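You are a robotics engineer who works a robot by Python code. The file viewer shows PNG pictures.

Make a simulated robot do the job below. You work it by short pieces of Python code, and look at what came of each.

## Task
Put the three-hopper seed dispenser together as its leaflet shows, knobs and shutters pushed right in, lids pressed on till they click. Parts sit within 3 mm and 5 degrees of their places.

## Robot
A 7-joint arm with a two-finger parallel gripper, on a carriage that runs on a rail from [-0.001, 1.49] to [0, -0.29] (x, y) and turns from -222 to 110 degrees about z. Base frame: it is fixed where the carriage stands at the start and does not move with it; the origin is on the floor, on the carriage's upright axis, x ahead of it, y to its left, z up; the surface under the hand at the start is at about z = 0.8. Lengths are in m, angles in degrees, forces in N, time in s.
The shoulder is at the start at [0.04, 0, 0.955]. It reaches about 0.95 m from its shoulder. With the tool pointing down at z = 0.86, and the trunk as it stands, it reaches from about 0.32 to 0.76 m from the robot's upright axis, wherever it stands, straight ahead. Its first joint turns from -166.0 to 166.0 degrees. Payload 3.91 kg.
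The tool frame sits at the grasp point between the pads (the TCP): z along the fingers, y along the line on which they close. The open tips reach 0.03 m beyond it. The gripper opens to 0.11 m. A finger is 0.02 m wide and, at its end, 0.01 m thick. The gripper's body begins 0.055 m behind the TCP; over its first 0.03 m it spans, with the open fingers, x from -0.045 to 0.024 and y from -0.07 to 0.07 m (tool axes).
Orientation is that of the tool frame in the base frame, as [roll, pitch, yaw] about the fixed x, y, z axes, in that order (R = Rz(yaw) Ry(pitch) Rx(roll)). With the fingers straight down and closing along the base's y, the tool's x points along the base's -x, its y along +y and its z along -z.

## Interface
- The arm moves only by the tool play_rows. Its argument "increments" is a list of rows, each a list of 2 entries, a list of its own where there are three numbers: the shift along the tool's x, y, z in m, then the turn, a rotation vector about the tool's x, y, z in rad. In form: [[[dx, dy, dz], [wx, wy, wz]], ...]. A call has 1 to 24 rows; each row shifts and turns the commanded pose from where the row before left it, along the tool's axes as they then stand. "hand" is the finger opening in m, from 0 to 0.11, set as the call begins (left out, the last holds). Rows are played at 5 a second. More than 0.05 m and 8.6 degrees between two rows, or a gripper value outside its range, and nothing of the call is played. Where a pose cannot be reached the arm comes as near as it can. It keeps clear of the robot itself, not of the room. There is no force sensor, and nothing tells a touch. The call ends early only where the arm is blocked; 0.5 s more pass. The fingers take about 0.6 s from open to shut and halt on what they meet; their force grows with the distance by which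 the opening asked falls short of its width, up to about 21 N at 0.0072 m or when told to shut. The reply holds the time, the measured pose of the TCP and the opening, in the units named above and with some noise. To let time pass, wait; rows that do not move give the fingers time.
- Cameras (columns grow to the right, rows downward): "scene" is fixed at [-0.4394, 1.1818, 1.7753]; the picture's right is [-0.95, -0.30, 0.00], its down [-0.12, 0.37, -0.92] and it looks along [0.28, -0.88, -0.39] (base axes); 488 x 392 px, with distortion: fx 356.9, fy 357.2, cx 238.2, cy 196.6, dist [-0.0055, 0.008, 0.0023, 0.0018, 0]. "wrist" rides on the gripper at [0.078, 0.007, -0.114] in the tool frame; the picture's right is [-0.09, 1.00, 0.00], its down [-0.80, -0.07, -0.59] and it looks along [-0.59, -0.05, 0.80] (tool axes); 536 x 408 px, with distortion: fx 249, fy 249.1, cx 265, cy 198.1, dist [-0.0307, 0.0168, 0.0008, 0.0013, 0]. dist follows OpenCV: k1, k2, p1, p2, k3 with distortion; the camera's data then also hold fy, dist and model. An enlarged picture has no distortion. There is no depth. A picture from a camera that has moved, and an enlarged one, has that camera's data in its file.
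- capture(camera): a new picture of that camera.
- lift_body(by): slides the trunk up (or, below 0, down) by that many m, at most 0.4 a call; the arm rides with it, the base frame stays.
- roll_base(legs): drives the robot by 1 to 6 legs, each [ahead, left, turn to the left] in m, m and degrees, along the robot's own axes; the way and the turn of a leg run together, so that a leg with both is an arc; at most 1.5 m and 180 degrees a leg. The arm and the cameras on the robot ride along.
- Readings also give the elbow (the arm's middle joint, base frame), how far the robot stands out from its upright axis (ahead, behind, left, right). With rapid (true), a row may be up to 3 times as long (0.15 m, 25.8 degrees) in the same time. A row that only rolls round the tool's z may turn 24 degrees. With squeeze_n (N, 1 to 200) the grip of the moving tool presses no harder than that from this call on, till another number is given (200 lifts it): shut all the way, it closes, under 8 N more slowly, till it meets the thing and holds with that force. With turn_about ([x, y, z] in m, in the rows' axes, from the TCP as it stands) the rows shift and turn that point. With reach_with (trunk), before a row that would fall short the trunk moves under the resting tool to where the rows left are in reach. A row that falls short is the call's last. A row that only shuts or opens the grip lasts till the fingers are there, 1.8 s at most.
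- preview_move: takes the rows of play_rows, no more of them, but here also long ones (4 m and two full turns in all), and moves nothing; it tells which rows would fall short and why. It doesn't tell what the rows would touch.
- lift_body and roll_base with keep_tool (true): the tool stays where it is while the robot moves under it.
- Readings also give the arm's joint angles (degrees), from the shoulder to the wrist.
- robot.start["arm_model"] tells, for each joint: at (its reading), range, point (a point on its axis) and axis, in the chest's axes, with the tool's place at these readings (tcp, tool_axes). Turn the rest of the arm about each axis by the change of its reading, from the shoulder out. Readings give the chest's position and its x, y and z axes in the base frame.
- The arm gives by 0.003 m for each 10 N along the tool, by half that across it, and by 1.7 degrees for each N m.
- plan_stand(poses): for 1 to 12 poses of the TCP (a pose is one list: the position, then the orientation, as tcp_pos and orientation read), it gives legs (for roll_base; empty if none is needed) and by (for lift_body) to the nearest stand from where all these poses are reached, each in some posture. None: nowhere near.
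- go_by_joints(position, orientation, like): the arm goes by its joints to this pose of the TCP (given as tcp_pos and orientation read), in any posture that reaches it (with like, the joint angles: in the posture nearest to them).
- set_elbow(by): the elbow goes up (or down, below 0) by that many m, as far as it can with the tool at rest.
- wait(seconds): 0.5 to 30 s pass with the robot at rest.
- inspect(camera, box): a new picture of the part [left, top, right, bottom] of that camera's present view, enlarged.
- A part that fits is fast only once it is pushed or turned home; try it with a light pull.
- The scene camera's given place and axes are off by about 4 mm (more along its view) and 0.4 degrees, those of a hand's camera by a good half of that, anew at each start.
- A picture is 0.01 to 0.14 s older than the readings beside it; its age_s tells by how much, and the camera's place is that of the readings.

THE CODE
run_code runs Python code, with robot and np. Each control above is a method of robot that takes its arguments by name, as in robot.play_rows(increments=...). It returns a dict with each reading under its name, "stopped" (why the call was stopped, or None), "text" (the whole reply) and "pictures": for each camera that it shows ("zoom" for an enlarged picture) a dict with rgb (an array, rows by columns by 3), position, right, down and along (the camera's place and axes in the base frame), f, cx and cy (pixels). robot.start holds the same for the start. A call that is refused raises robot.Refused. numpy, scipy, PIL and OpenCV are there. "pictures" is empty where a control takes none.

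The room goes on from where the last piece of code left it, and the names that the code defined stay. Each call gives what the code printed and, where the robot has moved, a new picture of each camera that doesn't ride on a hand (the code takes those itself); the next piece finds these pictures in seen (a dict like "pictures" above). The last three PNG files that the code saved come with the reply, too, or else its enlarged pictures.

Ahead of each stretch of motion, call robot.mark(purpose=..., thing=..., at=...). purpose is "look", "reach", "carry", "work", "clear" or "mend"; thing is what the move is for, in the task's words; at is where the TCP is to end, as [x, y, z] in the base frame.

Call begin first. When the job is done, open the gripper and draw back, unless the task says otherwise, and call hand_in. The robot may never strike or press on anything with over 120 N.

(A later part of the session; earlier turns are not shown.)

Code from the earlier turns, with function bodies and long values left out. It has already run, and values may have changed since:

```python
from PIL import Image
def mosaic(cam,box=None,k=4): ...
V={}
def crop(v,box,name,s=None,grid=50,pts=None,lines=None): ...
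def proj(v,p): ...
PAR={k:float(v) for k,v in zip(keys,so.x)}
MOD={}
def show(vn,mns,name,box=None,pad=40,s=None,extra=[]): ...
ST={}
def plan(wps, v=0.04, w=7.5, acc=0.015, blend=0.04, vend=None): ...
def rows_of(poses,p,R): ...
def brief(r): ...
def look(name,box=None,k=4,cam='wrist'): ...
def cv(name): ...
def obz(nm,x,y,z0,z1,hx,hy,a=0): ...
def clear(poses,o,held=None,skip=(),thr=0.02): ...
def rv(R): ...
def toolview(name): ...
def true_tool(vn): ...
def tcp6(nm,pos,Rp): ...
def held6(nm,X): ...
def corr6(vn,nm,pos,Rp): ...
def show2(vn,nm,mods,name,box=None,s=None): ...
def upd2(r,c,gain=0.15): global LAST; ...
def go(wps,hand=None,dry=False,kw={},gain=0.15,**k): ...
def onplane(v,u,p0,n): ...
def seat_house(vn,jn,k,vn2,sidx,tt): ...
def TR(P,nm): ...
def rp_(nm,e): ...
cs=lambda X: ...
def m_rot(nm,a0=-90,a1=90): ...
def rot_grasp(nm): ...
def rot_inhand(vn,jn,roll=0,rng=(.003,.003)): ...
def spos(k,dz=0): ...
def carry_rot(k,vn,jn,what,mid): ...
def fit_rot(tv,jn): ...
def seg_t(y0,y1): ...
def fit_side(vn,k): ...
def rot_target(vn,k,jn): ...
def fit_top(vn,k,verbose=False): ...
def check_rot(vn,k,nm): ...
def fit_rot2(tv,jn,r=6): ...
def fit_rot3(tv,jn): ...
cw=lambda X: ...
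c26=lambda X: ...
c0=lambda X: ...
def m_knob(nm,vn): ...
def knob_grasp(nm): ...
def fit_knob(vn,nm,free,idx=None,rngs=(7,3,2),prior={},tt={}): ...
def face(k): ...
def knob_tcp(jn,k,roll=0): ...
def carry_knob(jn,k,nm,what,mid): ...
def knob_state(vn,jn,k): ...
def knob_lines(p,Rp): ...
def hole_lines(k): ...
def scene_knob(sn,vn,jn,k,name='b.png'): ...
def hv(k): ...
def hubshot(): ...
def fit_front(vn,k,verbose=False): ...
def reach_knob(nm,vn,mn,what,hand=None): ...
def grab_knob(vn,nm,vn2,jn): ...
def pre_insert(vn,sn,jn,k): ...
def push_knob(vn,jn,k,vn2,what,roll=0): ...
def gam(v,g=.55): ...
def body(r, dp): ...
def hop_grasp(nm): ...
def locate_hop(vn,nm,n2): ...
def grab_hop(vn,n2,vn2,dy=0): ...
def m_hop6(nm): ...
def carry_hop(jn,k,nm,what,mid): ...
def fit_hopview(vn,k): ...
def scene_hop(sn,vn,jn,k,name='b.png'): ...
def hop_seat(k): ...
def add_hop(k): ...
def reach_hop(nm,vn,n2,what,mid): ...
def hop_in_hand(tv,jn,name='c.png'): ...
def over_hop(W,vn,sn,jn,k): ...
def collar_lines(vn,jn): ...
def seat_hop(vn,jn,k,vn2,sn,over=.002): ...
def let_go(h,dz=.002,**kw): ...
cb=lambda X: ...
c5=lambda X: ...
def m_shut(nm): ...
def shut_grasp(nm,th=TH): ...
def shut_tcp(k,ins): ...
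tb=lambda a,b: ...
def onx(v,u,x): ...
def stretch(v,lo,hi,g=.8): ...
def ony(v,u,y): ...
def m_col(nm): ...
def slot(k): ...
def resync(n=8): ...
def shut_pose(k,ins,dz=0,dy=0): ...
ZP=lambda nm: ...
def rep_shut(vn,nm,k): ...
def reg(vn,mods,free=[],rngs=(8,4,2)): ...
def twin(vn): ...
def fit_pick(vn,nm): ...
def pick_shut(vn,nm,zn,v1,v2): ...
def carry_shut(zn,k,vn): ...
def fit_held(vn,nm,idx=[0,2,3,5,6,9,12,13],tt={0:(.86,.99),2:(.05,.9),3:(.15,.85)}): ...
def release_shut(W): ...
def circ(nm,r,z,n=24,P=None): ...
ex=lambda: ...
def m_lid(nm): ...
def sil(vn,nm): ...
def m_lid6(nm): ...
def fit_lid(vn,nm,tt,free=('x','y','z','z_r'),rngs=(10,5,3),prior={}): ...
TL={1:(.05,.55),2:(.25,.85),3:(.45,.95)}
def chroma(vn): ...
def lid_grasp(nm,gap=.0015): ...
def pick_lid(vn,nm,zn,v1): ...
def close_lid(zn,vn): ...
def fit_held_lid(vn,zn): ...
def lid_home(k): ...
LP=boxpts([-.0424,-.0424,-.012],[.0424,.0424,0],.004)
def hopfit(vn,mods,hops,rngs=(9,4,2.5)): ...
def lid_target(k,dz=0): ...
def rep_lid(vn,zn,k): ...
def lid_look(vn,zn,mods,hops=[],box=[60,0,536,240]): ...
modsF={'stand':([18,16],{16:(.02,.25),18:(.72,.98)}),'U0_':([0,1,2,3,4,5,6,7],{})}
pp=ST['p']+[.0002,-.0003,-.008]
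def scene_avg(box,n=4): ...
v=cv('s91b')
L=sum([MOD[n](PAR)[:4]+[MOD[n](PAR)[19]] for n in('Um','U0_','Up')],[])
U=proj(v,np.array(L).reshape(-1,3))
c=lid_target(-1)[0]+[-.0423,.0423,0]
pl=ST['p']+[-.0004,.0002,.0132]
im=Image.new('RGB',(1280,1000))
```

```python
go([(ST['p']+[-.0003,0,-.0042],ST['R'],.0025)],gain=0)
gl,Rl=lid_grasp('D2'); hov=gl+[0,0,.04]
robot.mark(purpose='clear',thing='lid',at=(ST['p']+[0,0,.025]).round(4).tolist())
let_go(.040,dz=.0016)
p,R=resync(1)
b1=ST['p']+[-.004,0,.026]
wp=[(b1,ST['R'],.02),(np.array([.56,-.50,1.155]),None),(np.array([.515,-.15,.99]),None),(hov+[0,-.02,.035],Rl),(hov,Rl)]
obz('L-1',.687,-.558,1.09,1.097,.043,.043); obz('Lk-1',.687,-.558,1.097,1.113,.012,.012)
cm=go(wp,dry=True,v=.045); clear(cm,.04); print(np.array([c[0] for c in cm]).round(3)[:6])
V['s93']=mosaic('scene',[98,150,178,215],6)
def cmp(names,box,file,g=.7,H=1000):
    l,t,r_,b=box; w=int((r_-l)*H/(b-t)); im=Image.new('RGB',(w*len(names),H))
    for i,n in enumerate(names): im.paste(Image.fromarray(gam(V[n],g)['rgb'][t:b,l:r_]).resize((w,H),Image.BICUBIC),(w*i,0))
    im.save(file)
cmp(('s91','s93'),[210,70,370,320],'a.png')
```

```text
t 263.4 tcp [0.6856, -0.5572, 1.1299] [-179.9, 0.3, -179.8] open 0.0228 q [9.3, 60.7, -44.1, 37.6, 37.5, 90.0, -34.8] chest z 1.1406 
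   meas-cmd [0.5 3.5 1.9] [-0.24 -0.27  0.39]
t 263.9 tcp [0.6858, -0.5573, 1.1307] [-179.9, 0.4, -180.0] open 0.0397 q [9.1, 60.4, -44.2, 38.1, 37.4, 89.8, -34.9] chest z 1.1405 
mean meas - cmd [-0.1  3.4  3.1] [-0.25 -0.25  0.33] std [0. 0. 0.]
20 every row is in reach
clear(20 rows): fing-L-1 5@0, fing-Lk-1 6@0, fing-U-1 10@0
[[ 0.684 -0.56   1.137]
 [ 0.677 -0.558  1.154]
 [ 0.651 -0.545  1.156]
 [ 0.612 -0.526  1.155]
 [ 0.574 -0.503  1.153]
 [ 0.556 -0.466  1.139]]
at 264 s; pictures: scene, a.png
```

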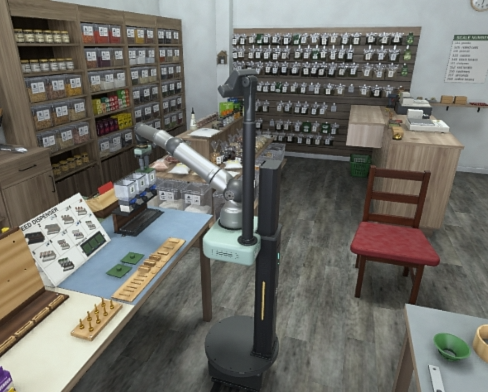

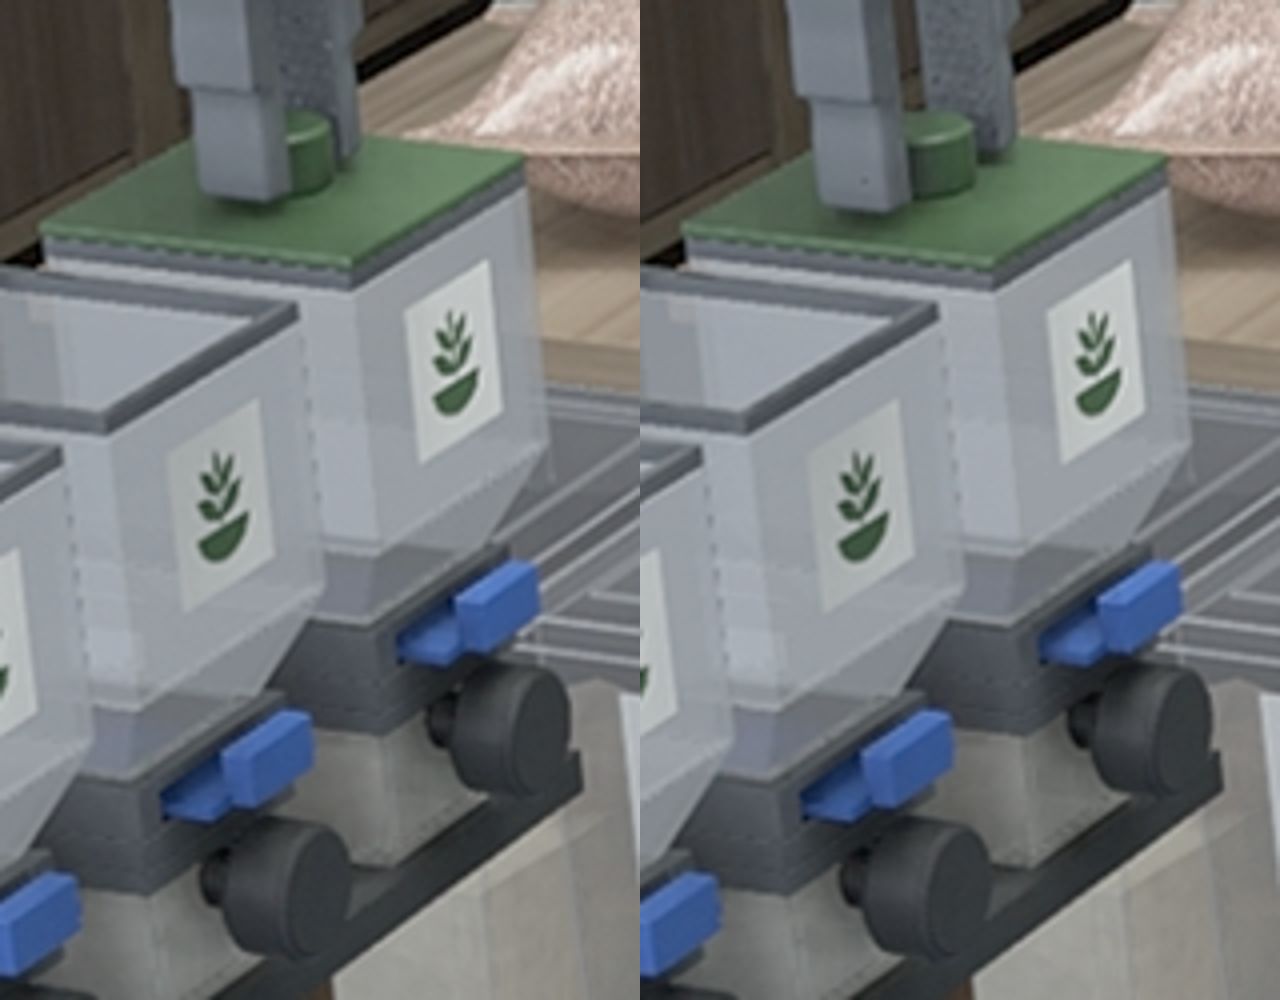

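```python
for k_ in('cp','p'): ST[k_]=ST[k_]+[.0007,.0025,.0012]
b1=ST['p']+[-.003,0,.026]
wp=[(b1,ST['R'],.02),(np.array([.56,-.50,1.158]),None),(np.array([.515,-.15,.99]),None),(hov+[0,-.02,.035],Rl),(hov,Rl)]
robot.mark(purpose='reach',thing='lid',at=gl.round(4).tolist())
go(wp,v=.045,blend=.03)
look('w94',[100,0,440,235],4); chroma('w94'); fit_lid('w94k','D2',TL)
print('view-cmd',((true_tool('w94')[0]-ST['cp'])*1000).round(1))
show('w94',['D2'],'a.png',box=[0,0,1360,940])
```

```text
t 268.2 tcp [0.5032, 0.022, 0.8824] [-179.8, 0.3, 173.9] open 0.0397 q [-61.2, 57.6, -39.2, 94.3, 47.3, 45.9, 6.5] chest z 1.1395 
   meas-cmd [-2.7 -0.7 -1.7] [-0.23 -0.28  0.29]
D2x=0.5068(0.0001) D2y=0.0228(0.0001) D2z=0.8121(0.0002) D2z_r=-6.34(0.11)
w94k/D2 n4 0.3 
view-cmd [-1.5 -0.9 -2.4]
a.png origin 0 0 scale 0.882
at 268 s; pictures: scene, a.png
```

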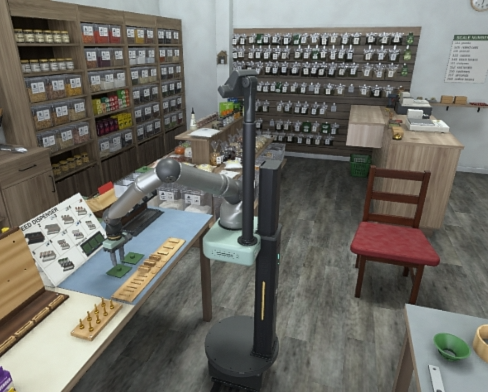

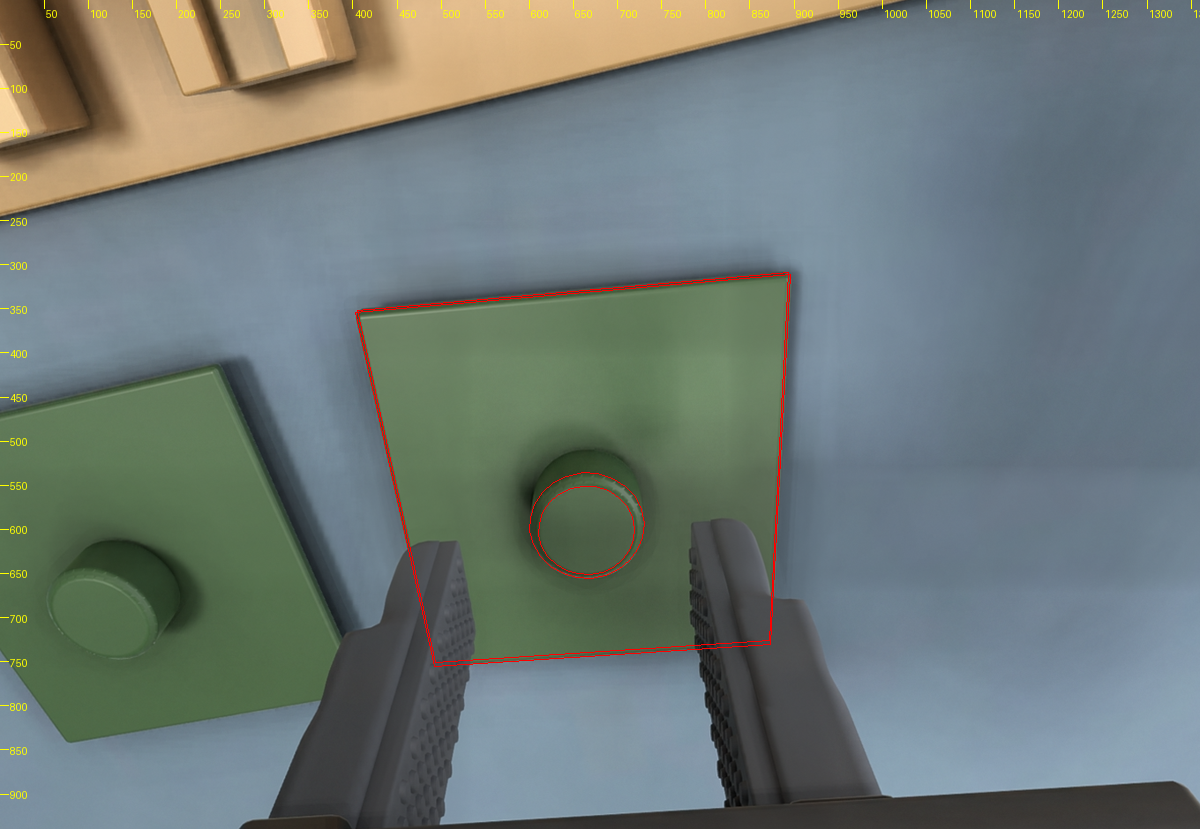

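```python
pick_lid('w94','D2','E2','w95')
if abs(PAR['E2y'])<.0015 and abs(PAR['E2x'])<.0025 and -.034<PAR['E2z']<-.0298: close_lid('E2','w96')
```

```text
[0.5083 0.0238 0.846 ] [ 0.26  0.29 -0.16]
t 269.5 tcp [0.5064, 0.0234, 0.8439] [179.8, 0.1, 173.9] open 0.0329 q [-58.7, 61.4, -36.0, 92.4, 49.2, 43.1, 5.3] chest z 1.1395 
   meas-cmd [-1.9 -0.4 -2.1] [ 0.05 -0.27  0.34]
E2x=-0.0009(0.0001) E2y=0.0000(0.0001) E2z=-0.0314(0.0002) E2x_r=-0.03(0.27) E2y_r=0.36(0.15) E2z_r=-0.13(0.11)
w95tk/E2 n4 0.2 
a.png origin 0 0 scale 1.2
t 270.4 tcp [0.5064, 0.0236, 0.844] [180.0, -0.2, 173.9] open 0.0236 q [-58.6, 61.5, -36.0, 92.0, 49.0, 43.7, 5.5] chest z 1.1395 
E2x=-0.0009(0.0001) E2y=0.0005(0.0001) E2z=-0.0313(0.0001) E2x_r=-0.00(0.27) E2y_r=0.16(0.16) E2z_r=-0.14(0.10)
w96tk/E2 n4 0.0 
a.png origin 0 0 scale 1.2
at 270 s; pictures: scene, a.png
```

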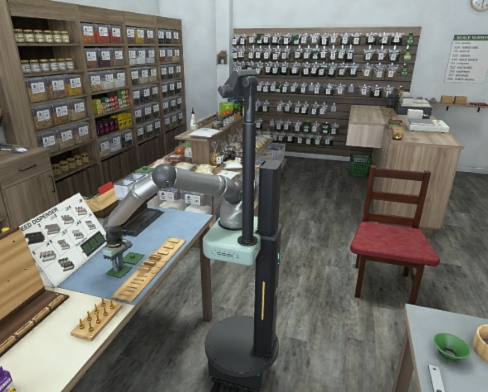

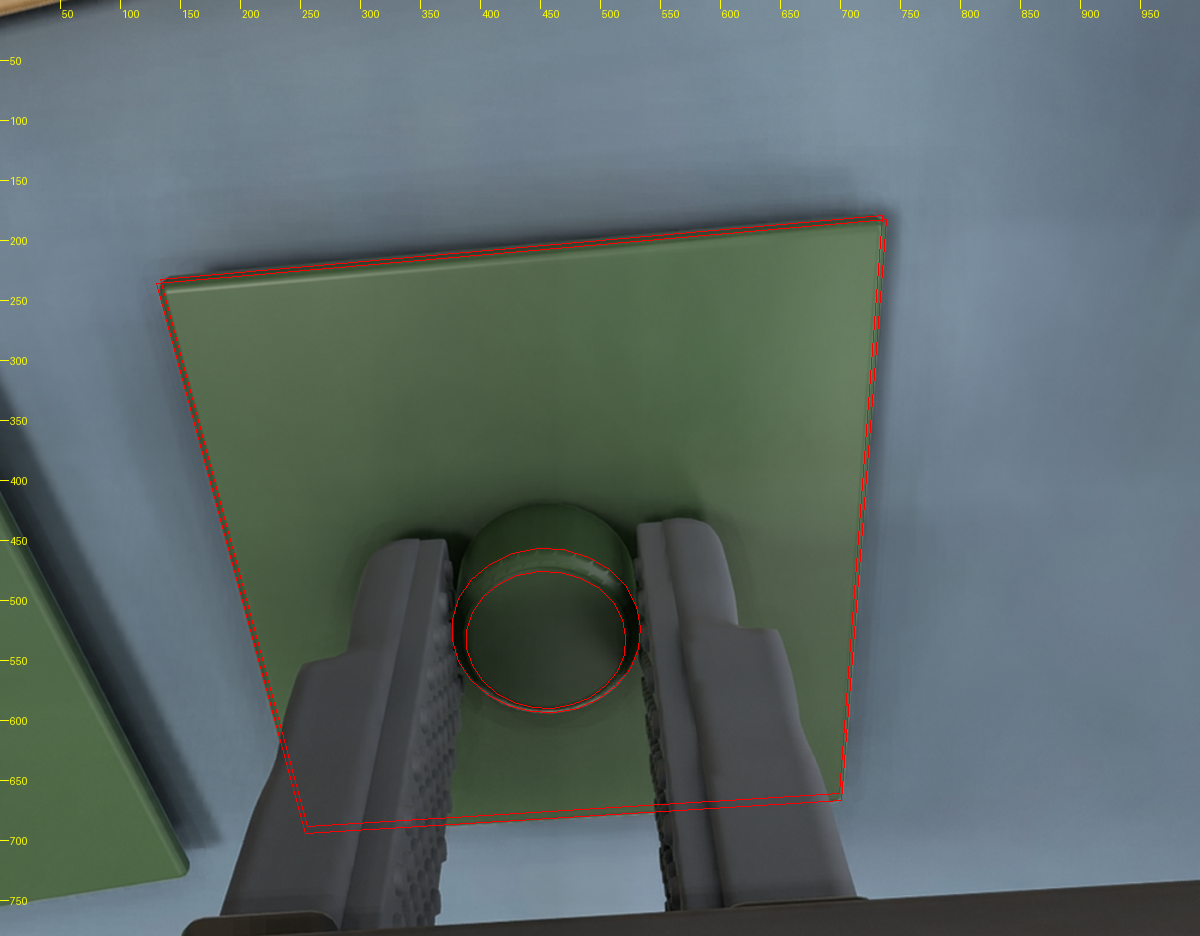

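```python
def carry_lid(zn,k,via):
    ph,Rh=tcp6(zn,*lid_target(k,.0235))
    wp=[(ST['p']+[0,0,.06],None,.03),(np.array(via),Rh),(ph+[-.045,.012,.005],Rh),(ph,Rh,.02)]
    cm=go(wp,dry=True,v=.045); clear(cm,.024,held=held6(zn,LP),skip=('table',))
    robot.mark(purpose='carry',thing='lid',at=(ph-[0,0,.0205]).round(4).tolist())
    return wp
obz('lids',.5066,-.0886,.80,.829,.044,.044)
wp=carry_lid('E2',0,[.56,-.36,1.156])
go(wp,hand=.012,kw=dict(squeeze_n=20),v=.045)
look('w97',[30,0,536,240],4); toolview('w97'); chroma('w97t'); 
TH3={0:(.08,.92),1:(.04,.5),2:(.4,.64),3:(.5,.96)}
fit_held_lid('w97','E2')
show2('w97','E2',['stand','Um','U0_','Up'],'a.png')
```

```text
20 every row is in reach
clear(20 rows): held-U0 16@19
t 274.9 tcp [0.6889, -0.4528, 1.1506] [-179.8, 0.1, -180.0] open 0.0232 q [-4.6, 53.9, -47.0, 50.5, 36.1, 86.9, -30.0] chest z 1.1407 
   meas-cmd [-0.3 -0.6 -1. ] [-0.2   0.06 -0.11]
E2x=-0.0011(0.0001) E2y=0.0005(0.0001) E2z=-0.0313(0.0001) E2x_r=0.02(0.27) E2y_r=-0.03(0.16) E2z_r=-0.14(0.10)
w97tk/E2 n4 0.0 
a.png origin 0 0 scale 0.593
at 275 s; pictures: scene, a.png
```

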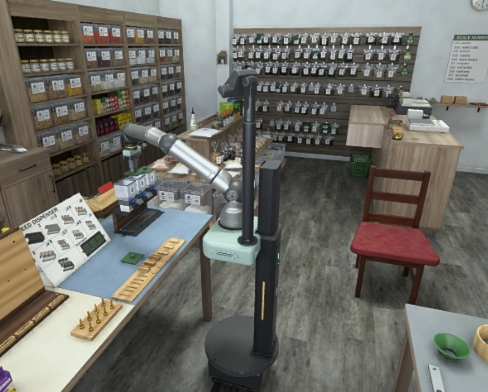

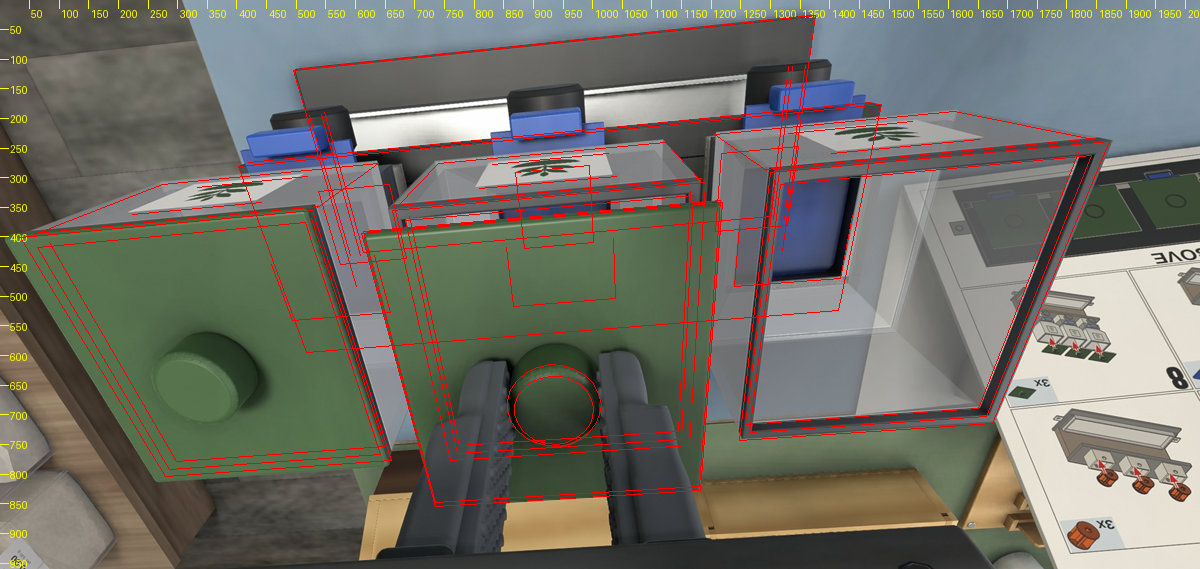

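```python
mods={'stand':([16,18,17,12],{16:(.02,.98),18:(.85,.98),17:(.02,.13),12:seg_t(.03,.07)}),
      'U0_':([0,4,1,3,11],{1:(.01,.05),3:(.94,.99),4:(.05,.95)}),'Up':([0,1,2,3,4,5,6,7],{})}
hopfit('w97',mods,['U0_','Up']); rep_lid('w97','E2',0)
show('w97',['U0_'],'a.png',box=[600,230,1230,450]); show('w97',['Up'],'b.png',box=[1180,150,1920,780]); crop(gam(V['w97'],.7),[0,180,720,840],'c.png')
```

```text
U0_x=0.6882(0.0002) U0_y=-0.4511(0.0003) U0_z=1.0931(0.0004) U0_z_r=0.02(0.11) Upx=0.6875(0.0002) Upy=-0.3491(0.0003) Upz=1.0928(0.0003) Upz_r=0.10(0.07)
w97/stand n4 0.1 ; w97/U0_ n4 0.7 ; w97/Up n8 0.3 
DV [-0.   0.2  0.  -1.2  0.7 -0.1] view-cmd [-0.  -0.9 -0.7] [-0.15 -0.05  0.04]
lid off [ 0.  -1.7 22.6] ang [-0.15 -0.23 -0.03]
a.png origin 600 230 scale 1.905
b.png origin 1180 150 scale 1.587
at 275 s; pictures: a.png, b.png, c.png
```

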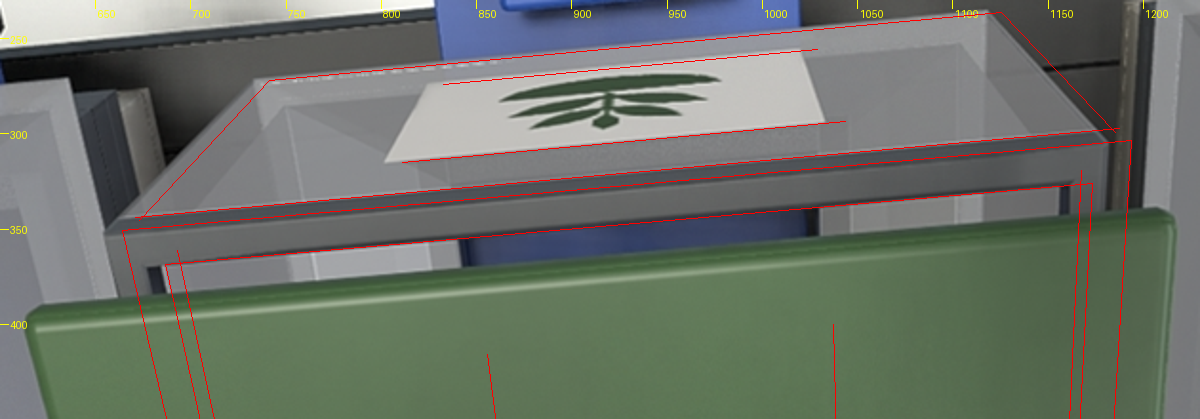

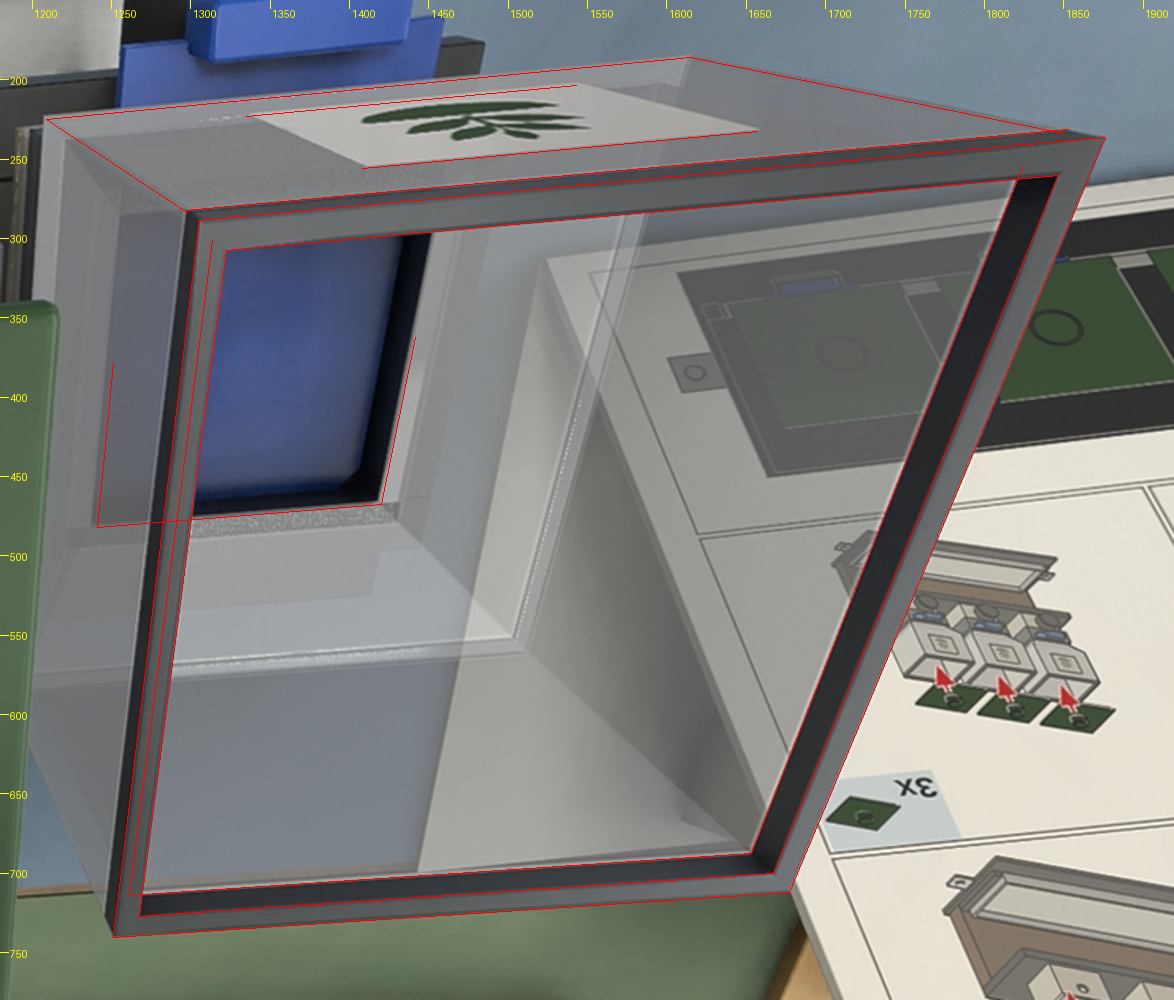

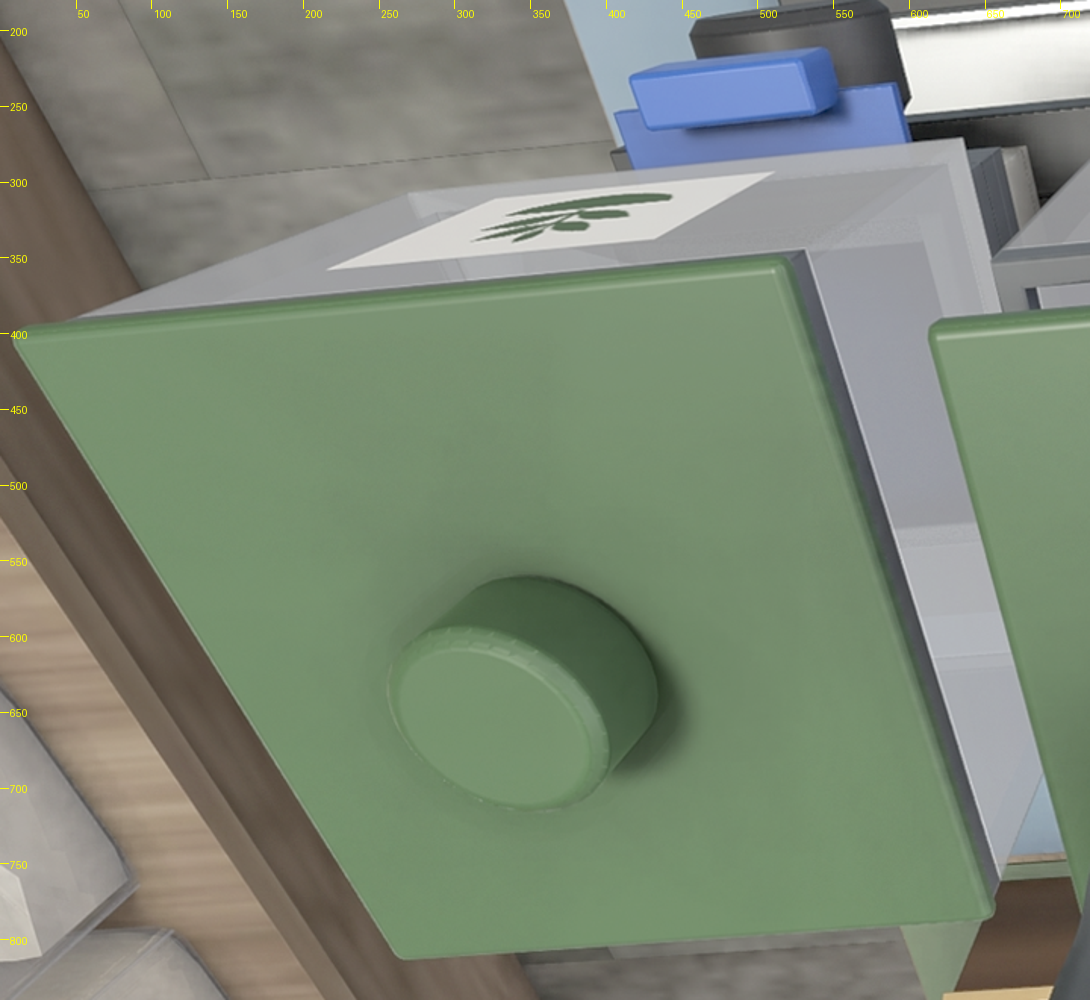

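```python
PAR['U0_y']=-.4528
mods['U0_']=([0,4,1,3,11,12,13],{1:(.01,.05),3:(.94,.99),4:(.05,.95)})
hopfit('w97',mods,['U0_','Up'],rngs=(3,2)); rep_lid('w97','E2',0)
show('w97',['U0_'],'a.png',box=[600,230,1230,450])
```

```text
U0_x=0.6879(0.0002) U0_y=-0.4527(0.0002) U0_z=1.0931(0.0003) U0_z_r=0.10(0.09) Upx=0.6875(0.0002) Upy=-0.3490(0.0003) Upz=1.0928(0.0002) Upz_r=0.10(0.07)
w97/stand n4 0.1 ; w97/U0_ n7 0.2 [0]; w97/Up n8 0.2 
DV [ 0.1  0.3  0.1 -1.   0.4 -0.2] view-cmd [ 0.  -0.8 -0.7] [-0.16 -0.03  0.04]
lid off [ 0.4  0.1 22.7] ang [-0.17 -0.21 -0.11]
a.png origin 600 230 scale 1.905
at 275 s; pictures: a.png
```

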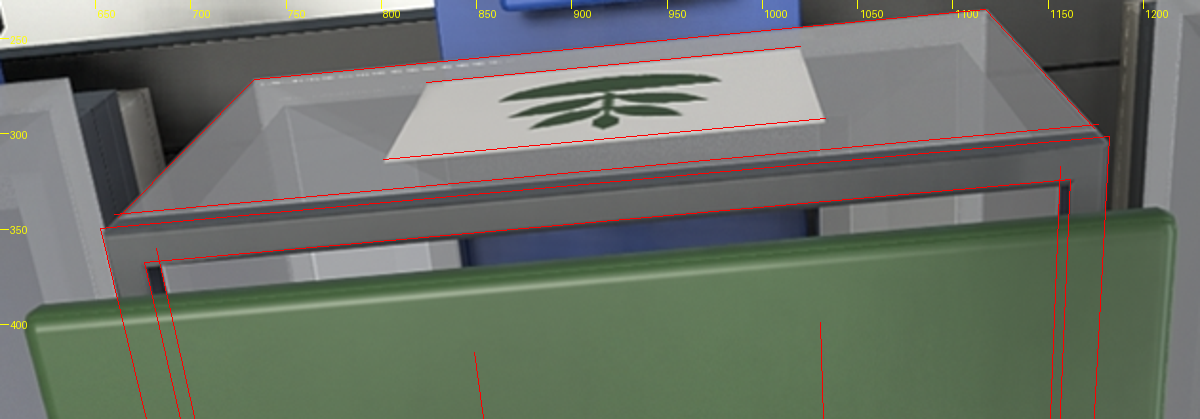

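```python
def set_lid(vn,zn,k):
    d=np.array([-.0003,.0002,0])
    a,Rt=lid_target(k,.014); b,_=lid_target(k,.0015)
    pa,Ra=corr6(vn,zn,a+d,Rt); pb,Rb=corr6(vn,zn,b+d,Rt)
    print(((pb-ST['p'])*1000).round(1),np.degrees(rv(Ra@ST['R'].T)).round(2))
    go([(pa,Ra,.005),(pb,Rb,.003)],blend=.002,gain=0)
set_lid('w97','E2',0)
modsM={'stand':([16,18,17],{16:(.02,.98),18:(.85,.98),17:(.02,.13)}),'Up':([0,1,2,3,4,5,6,7],{})}
lid_look('w98','E2',modsM,box=[30,0,536,240]); rep_lid('w98','E2',0)
V['s98']=mosaic('scene',[98,150,178,215],6); crop(gam(V['s98'],.7),[130,80,370,260],'c.png'); crop(gam(V['w98'],.7),[520,100,1320,500],'b.png')
```

```text
[ -0.6   0.  -21.2] [0.17 0.21 0.11]
t 276.6 tcp [0.6879, -0.4527, 1.1306] [-179.9, 0.0, -180.0] open 0.0232 q [-5.2, 54.3, -46.4, 53.2, 36.1, 84.2, -30.7] chest z 1.1407 
   meas-cmd [-0.7 -0.5  0.3] [-0.24 -0.06 -0.2 ]
E2x=-0.0011(0.0001) E2y=0.0005(0.0001) E2z=-0.0313(0.0001) E2x_r=0.00(0.27) E2y_r=-0.03(0.16) E2z_r=-0.18(0.10)
w98tk/E2 n4 0.0 

w98/stand n3 0.2 ; w98/Up n8 0.2 [0]
DV [-0.2  0.6  0.8 -2.3  0.8  0.2] view-cmd [-0.3 -0.6  0.9] [-0.29 -0.21 -0.08]
lid off [-0.5  0.3  3.1] ang [-0.15 -0.17 -0.16]
at 277 s; pictures: scene, c.png, b.png
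```

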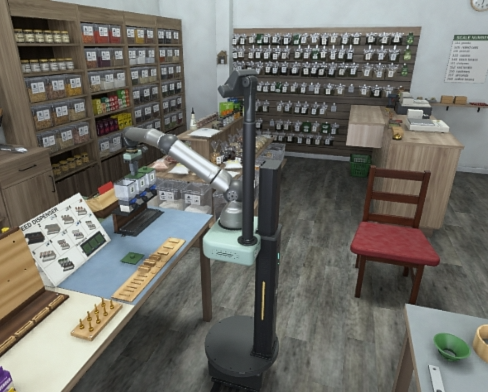

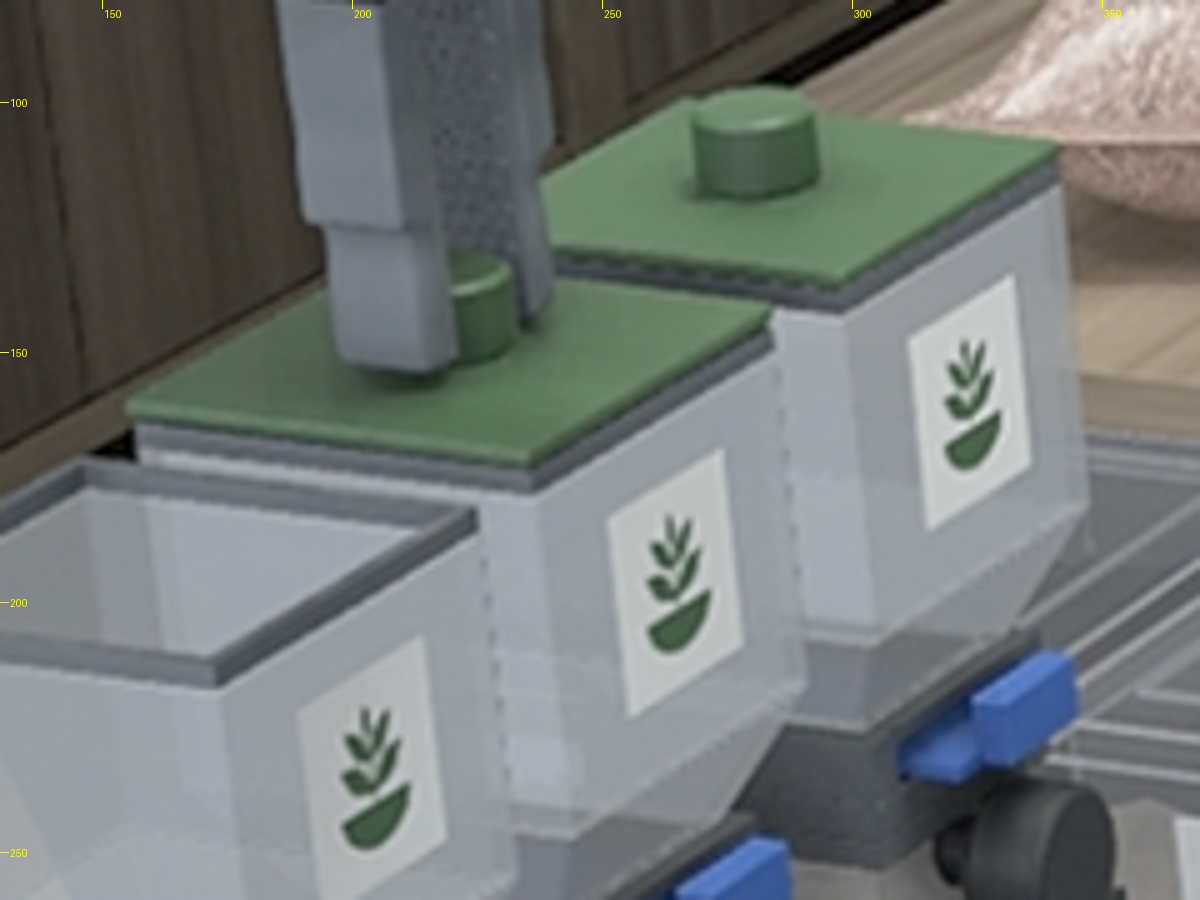

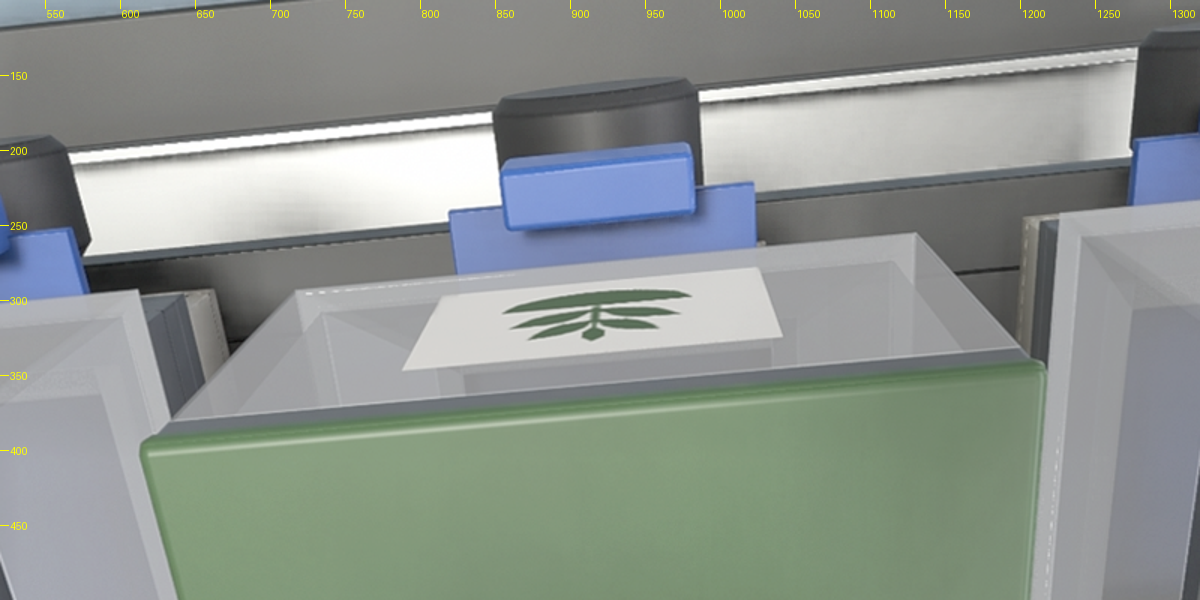

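```python
def press_pull(k,down,up,dx=0):
    robot.mark(purpose='work',thing='lid',at=ST['p'].round(4).tolist())
    p0,R_=ST['cp'].copy(),ST['cR']
    zs=list(np.linspace(0,-down,5)[1:])+[-down,-down]+list(np.linspace(-down,up,5)[1:])
    cm=[(p0+[dx*min(1,(i+1)/3),0,z],R_) for i,z in enumerate(zs)]
    r=robot.play_rows(increments=rows_of(cm,p0,R_)); e,w=upd2(r,cm[-1],0); brief(r); print((e*1000).round(1),np.degrees(w).round(2))
press_pull(0,.009,.0016+.0022,dx=-.0004)
lid_look('w99','E2',modsM,box=[30,0,536,240]); rep_lid('w99','E2',0)
V['s99']=mosaic('scene',[98,150,178,215],6); cmp(('s98','s99'),[150,100,310,350],'a.png'); crop(gam(V['w99'],.7),[520,100,1320,500],'b.png')
```

```text
t 278.9 tcp [0.6875, -0.4537, 1.1336] [-179.9, -0.1, -180.0] open 0.0232 q [-4.9, 54.3, -46.0, 52.6, 35.8, 84.7, -30.4] chest z 1.1405 
[-0.7 -1.5 -0.5] [-0.24  0.04 -0.2 ]
E2x=-0.0011(0.0001) E2y=0.0005(0.0001) E2z=-0.0313(0.0001) E2x_r=-0.00(0.27) E2y_r=0.32(0.16) E2z_r=-0.27(0.10)
w99tk/E2 n4 0.1 

w99/stand n3 0.2 ; w99/Up n8 0.2 [0]
DV [-0.4  0.7  0.7 -1.2  0.3  1.3] view-cmd [ 0.9 -0.8 -1.2] [-0.17 -0.06 -0.02]
lid off [0.1 0.1 4.7] ang [-0.04  0.32 -0.19]
at 279 s; pictures: scene, a.png, b.png
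```

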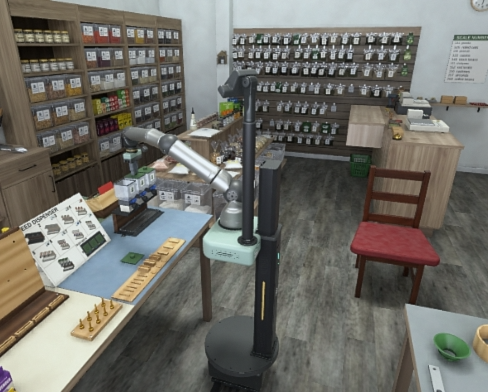

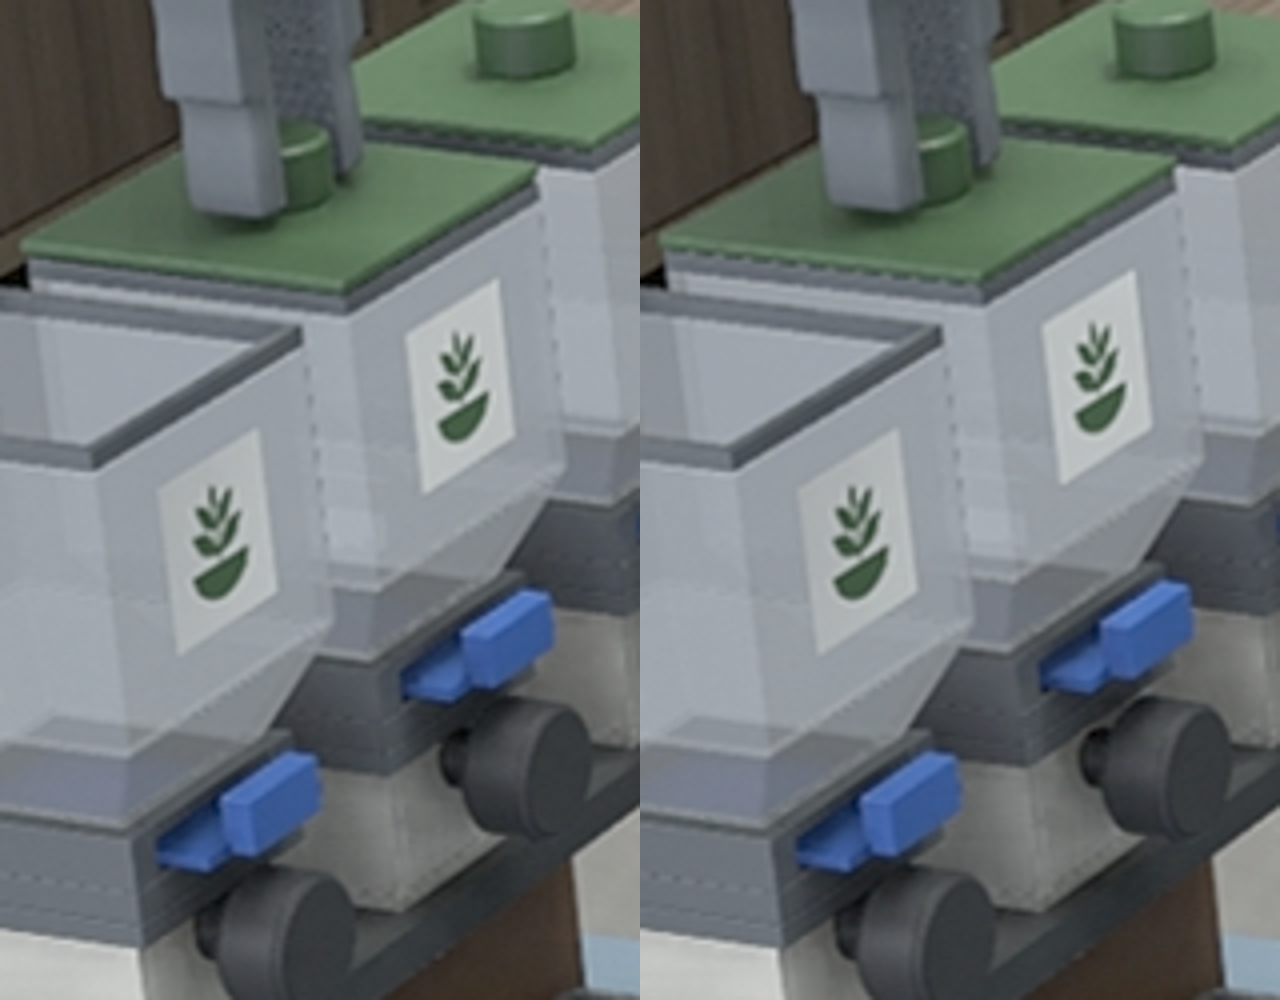

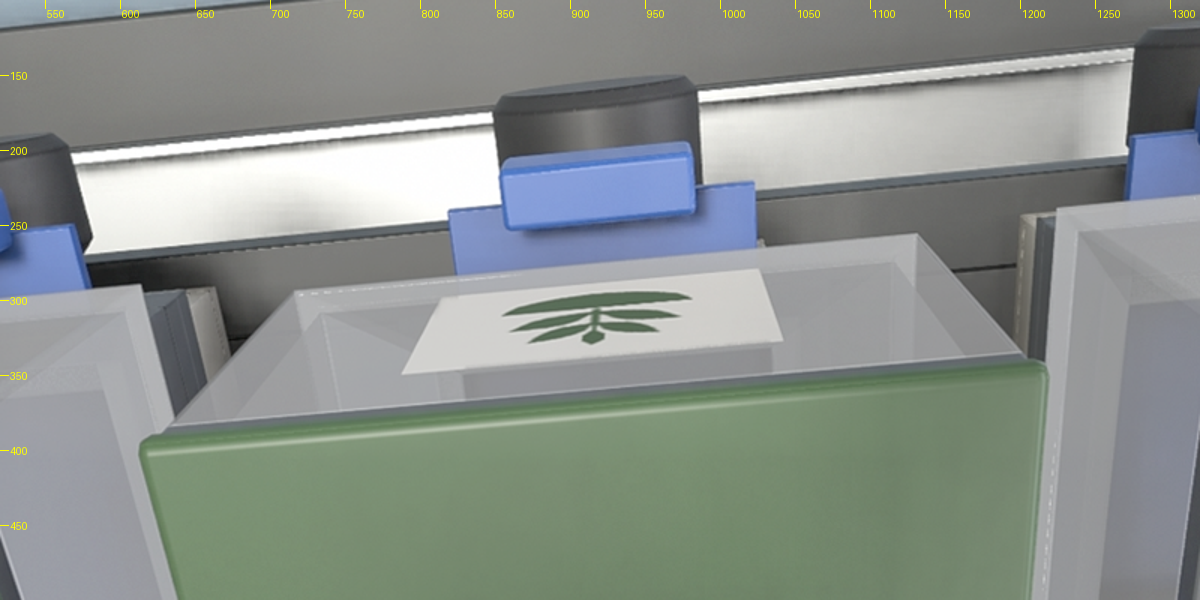

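```python
go([(ST['p']+[-.0003,0,-.0036],ST['R'],.0025)],gain=0)
robot.mark(purpose='clear',thing='lid',at=(ST['p']+[0,0,.027]).round(4).tolist())
let_go(.040,dz=.0016)
V['s100']=mosaic('scene',[98,150,178,215],6); cmp(('s98','s100'),[150,100,310,350],'b.png')
obz('L0',.688,-.4527,1.09,1.097,.043,.043); obz('Lk0',.688,-.4527,1.097,1.113,.012,.012)
gl,Rl=lid_grasp('D1'); hov=gl+[0,0,.04]
b1=ST['p']+[-.003,0,.026]
wp=[(b1,ST['R'],.02),(np.array([.565,-.41,1.158]),None),(hov+[0,-.03,.05],Rl),(hov,Rl)]
cm=plan(wp,v=.045,blend=.03); clear(cm,.04)
robot.mark(purpose='reach',thing='lid',at=gl.round(4).tolist())
go(wp,v=.045,blend=.03)
look('w100',[100,0,440,235],4); chroma('w100'); fit_lid('w100k','D1',TL)
print('view-cmd',((true_tool('w100')[0]-ST['cp'])*1000).round(1))
show('w100',['D1'],'a.png',box=[0,0,1360,940])
```

```text
t 279.5 tcp [0.6883, -0.4532, 1.1305] [-179.9, -0.1, -180.0] open 0.0232 q [-4.9, 54.4, -45.9, 52.8, 35.8, 84.4, -30.5] chest z 1.1407 
   meas-cmd [ 0.4 -1.   0. ] [-0.24  0.04 -0.2 ]
t 279.9 tcp [0.6883, -0.4521, 1.1315] [-179.9, -0.1, -180.0] open 0.0396 q [-4.9, 54.3, -46.0, 52.8, 35.8, 84.5, -30.5] chest z 1.1407 
clear(16 rows): fing-Lk0 7@1, fing-L0 7@0, fing-U0 12@0
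t 283.6 tcp [0.5059, -0.088, 0.8814] [-179.9, -0.1, -179.4] open 0.0396 q [-51.1, 52.3, -36.4, 105.1, 47.7, 39.4, -14.3] chest z 1.1407 
   meas-cmd [-0.7  0.6 -2.7] [-0.1   0.1  -0.14]
D1x=0.5053(0.0001) D1y=-0.0893(0.0001) D1z=0.8131(0.0002) D1z_r=0.83(0.11)
w100k/D1 n4 0.3 
view-cmd [-1.6 -0.2 -2.5]
a.png origin 0 0 scale 0.882
at 284 s; pictures: scene, b.png, a.png
```

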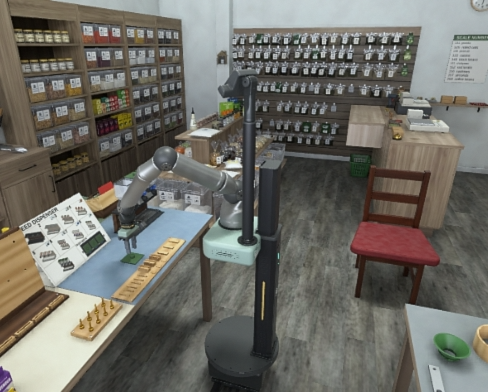

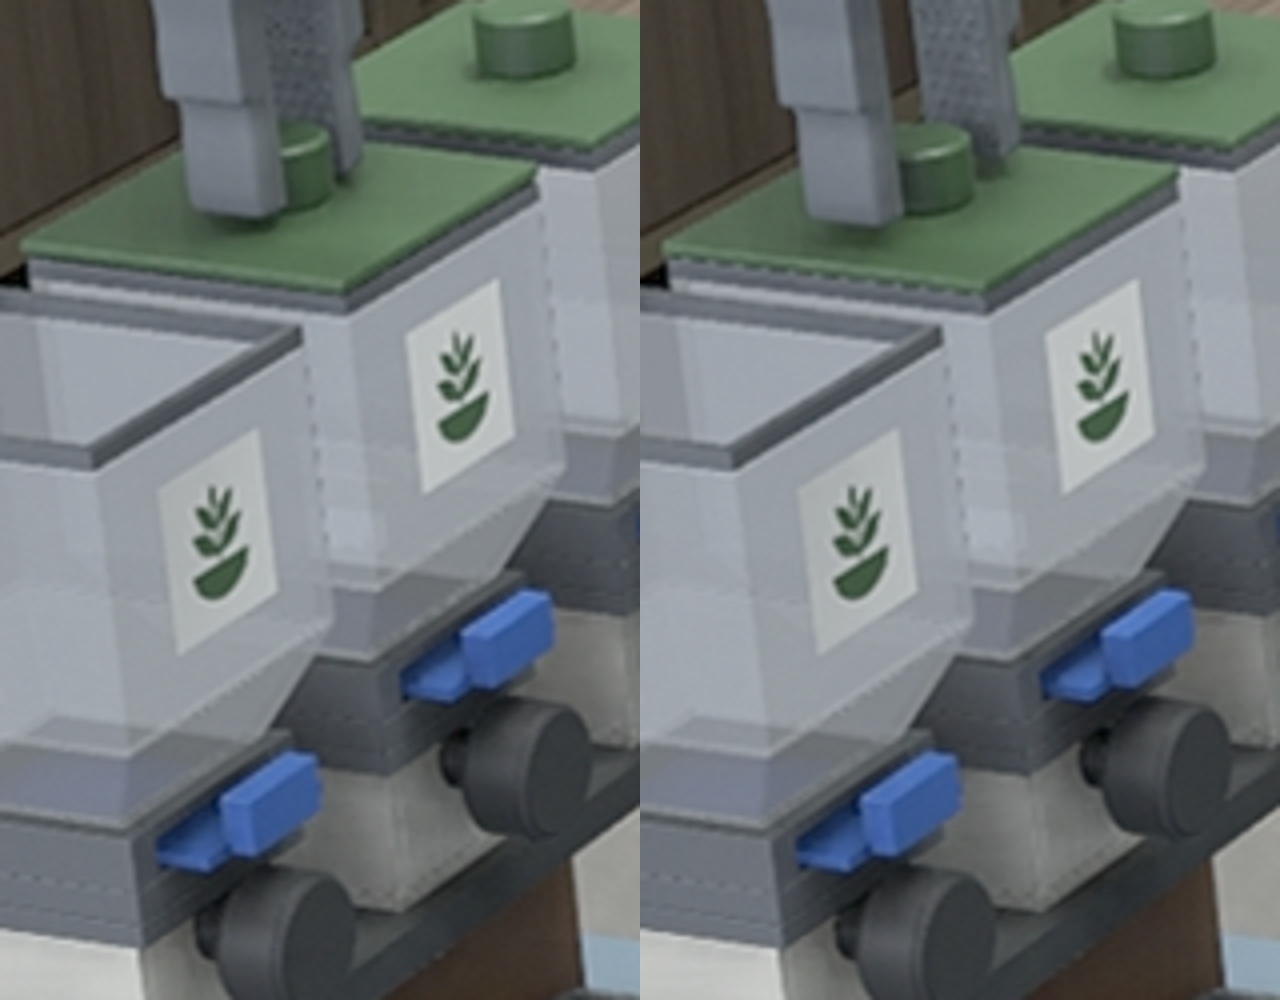

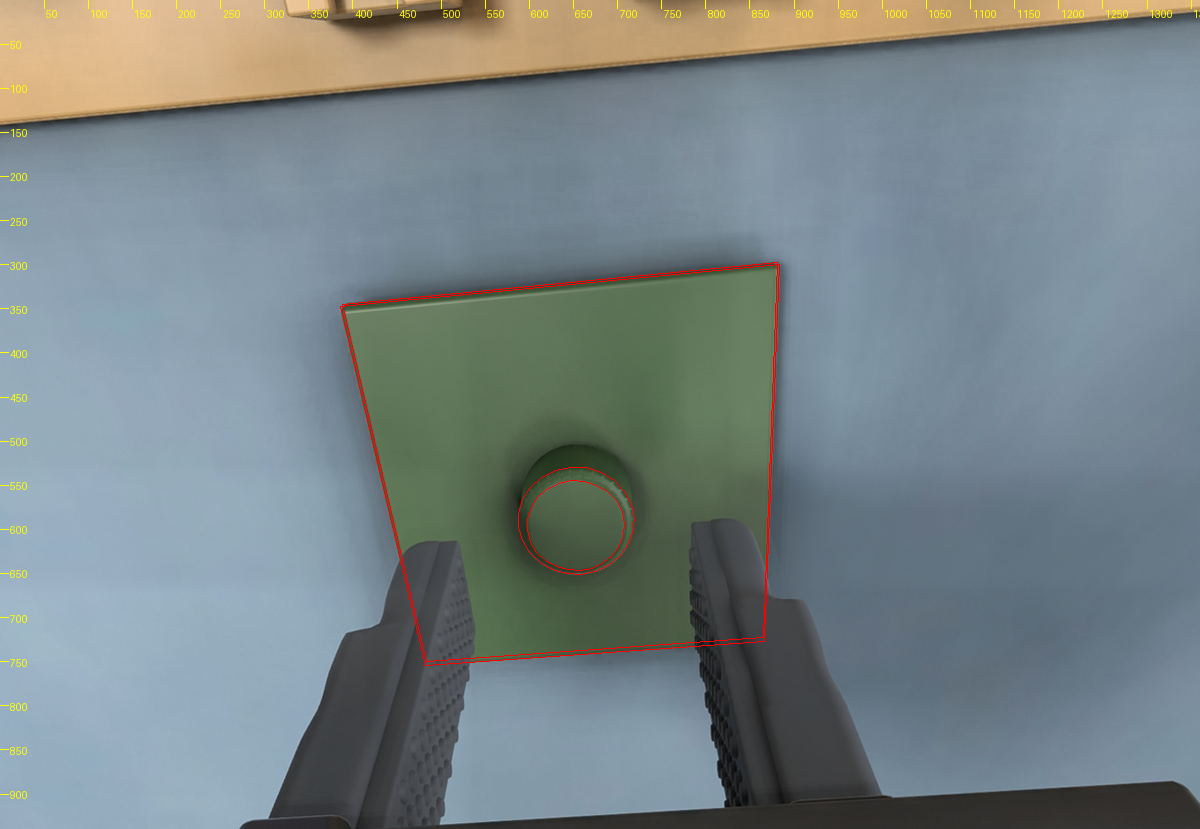

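```python
pick_lid('w100','D1','E1','w101')
if abs(PAR['E1y'])<.0015 and abs(PAR['E1x'])<.0025 and -.034<PAR['E1z']<-.0298: close_lid('E1','w102')
```

```text
[ 0.5069 -0.089   0.8472] [ 0.16 -0.12  0.2 ]
t 284.8 tcp [0.506, -0.0896, 0.845] [-179.9, -0.1, -178.9] open 0.0327 q [-49.0, 56.0, -33.8, 104.2, 50.7, 36.4, -17.3] chest z 1.1402 
   meas-cmd [-0.9 -0.6 -2.2] [-0.19  0.16  0.22]
E1x=0.0003(0.0001) E1y=0.0019(0.0001) E1z=-0.0331(0.0002) E1x_r=-0.01(0.27) E1y_r=0.19(0.15) E1z_r=-0.29(0.11)
w101tk/E1 n4 0.1 
a.png origin 0 0 scale 1.2
at 285 s; pictures: scene, a.png
```

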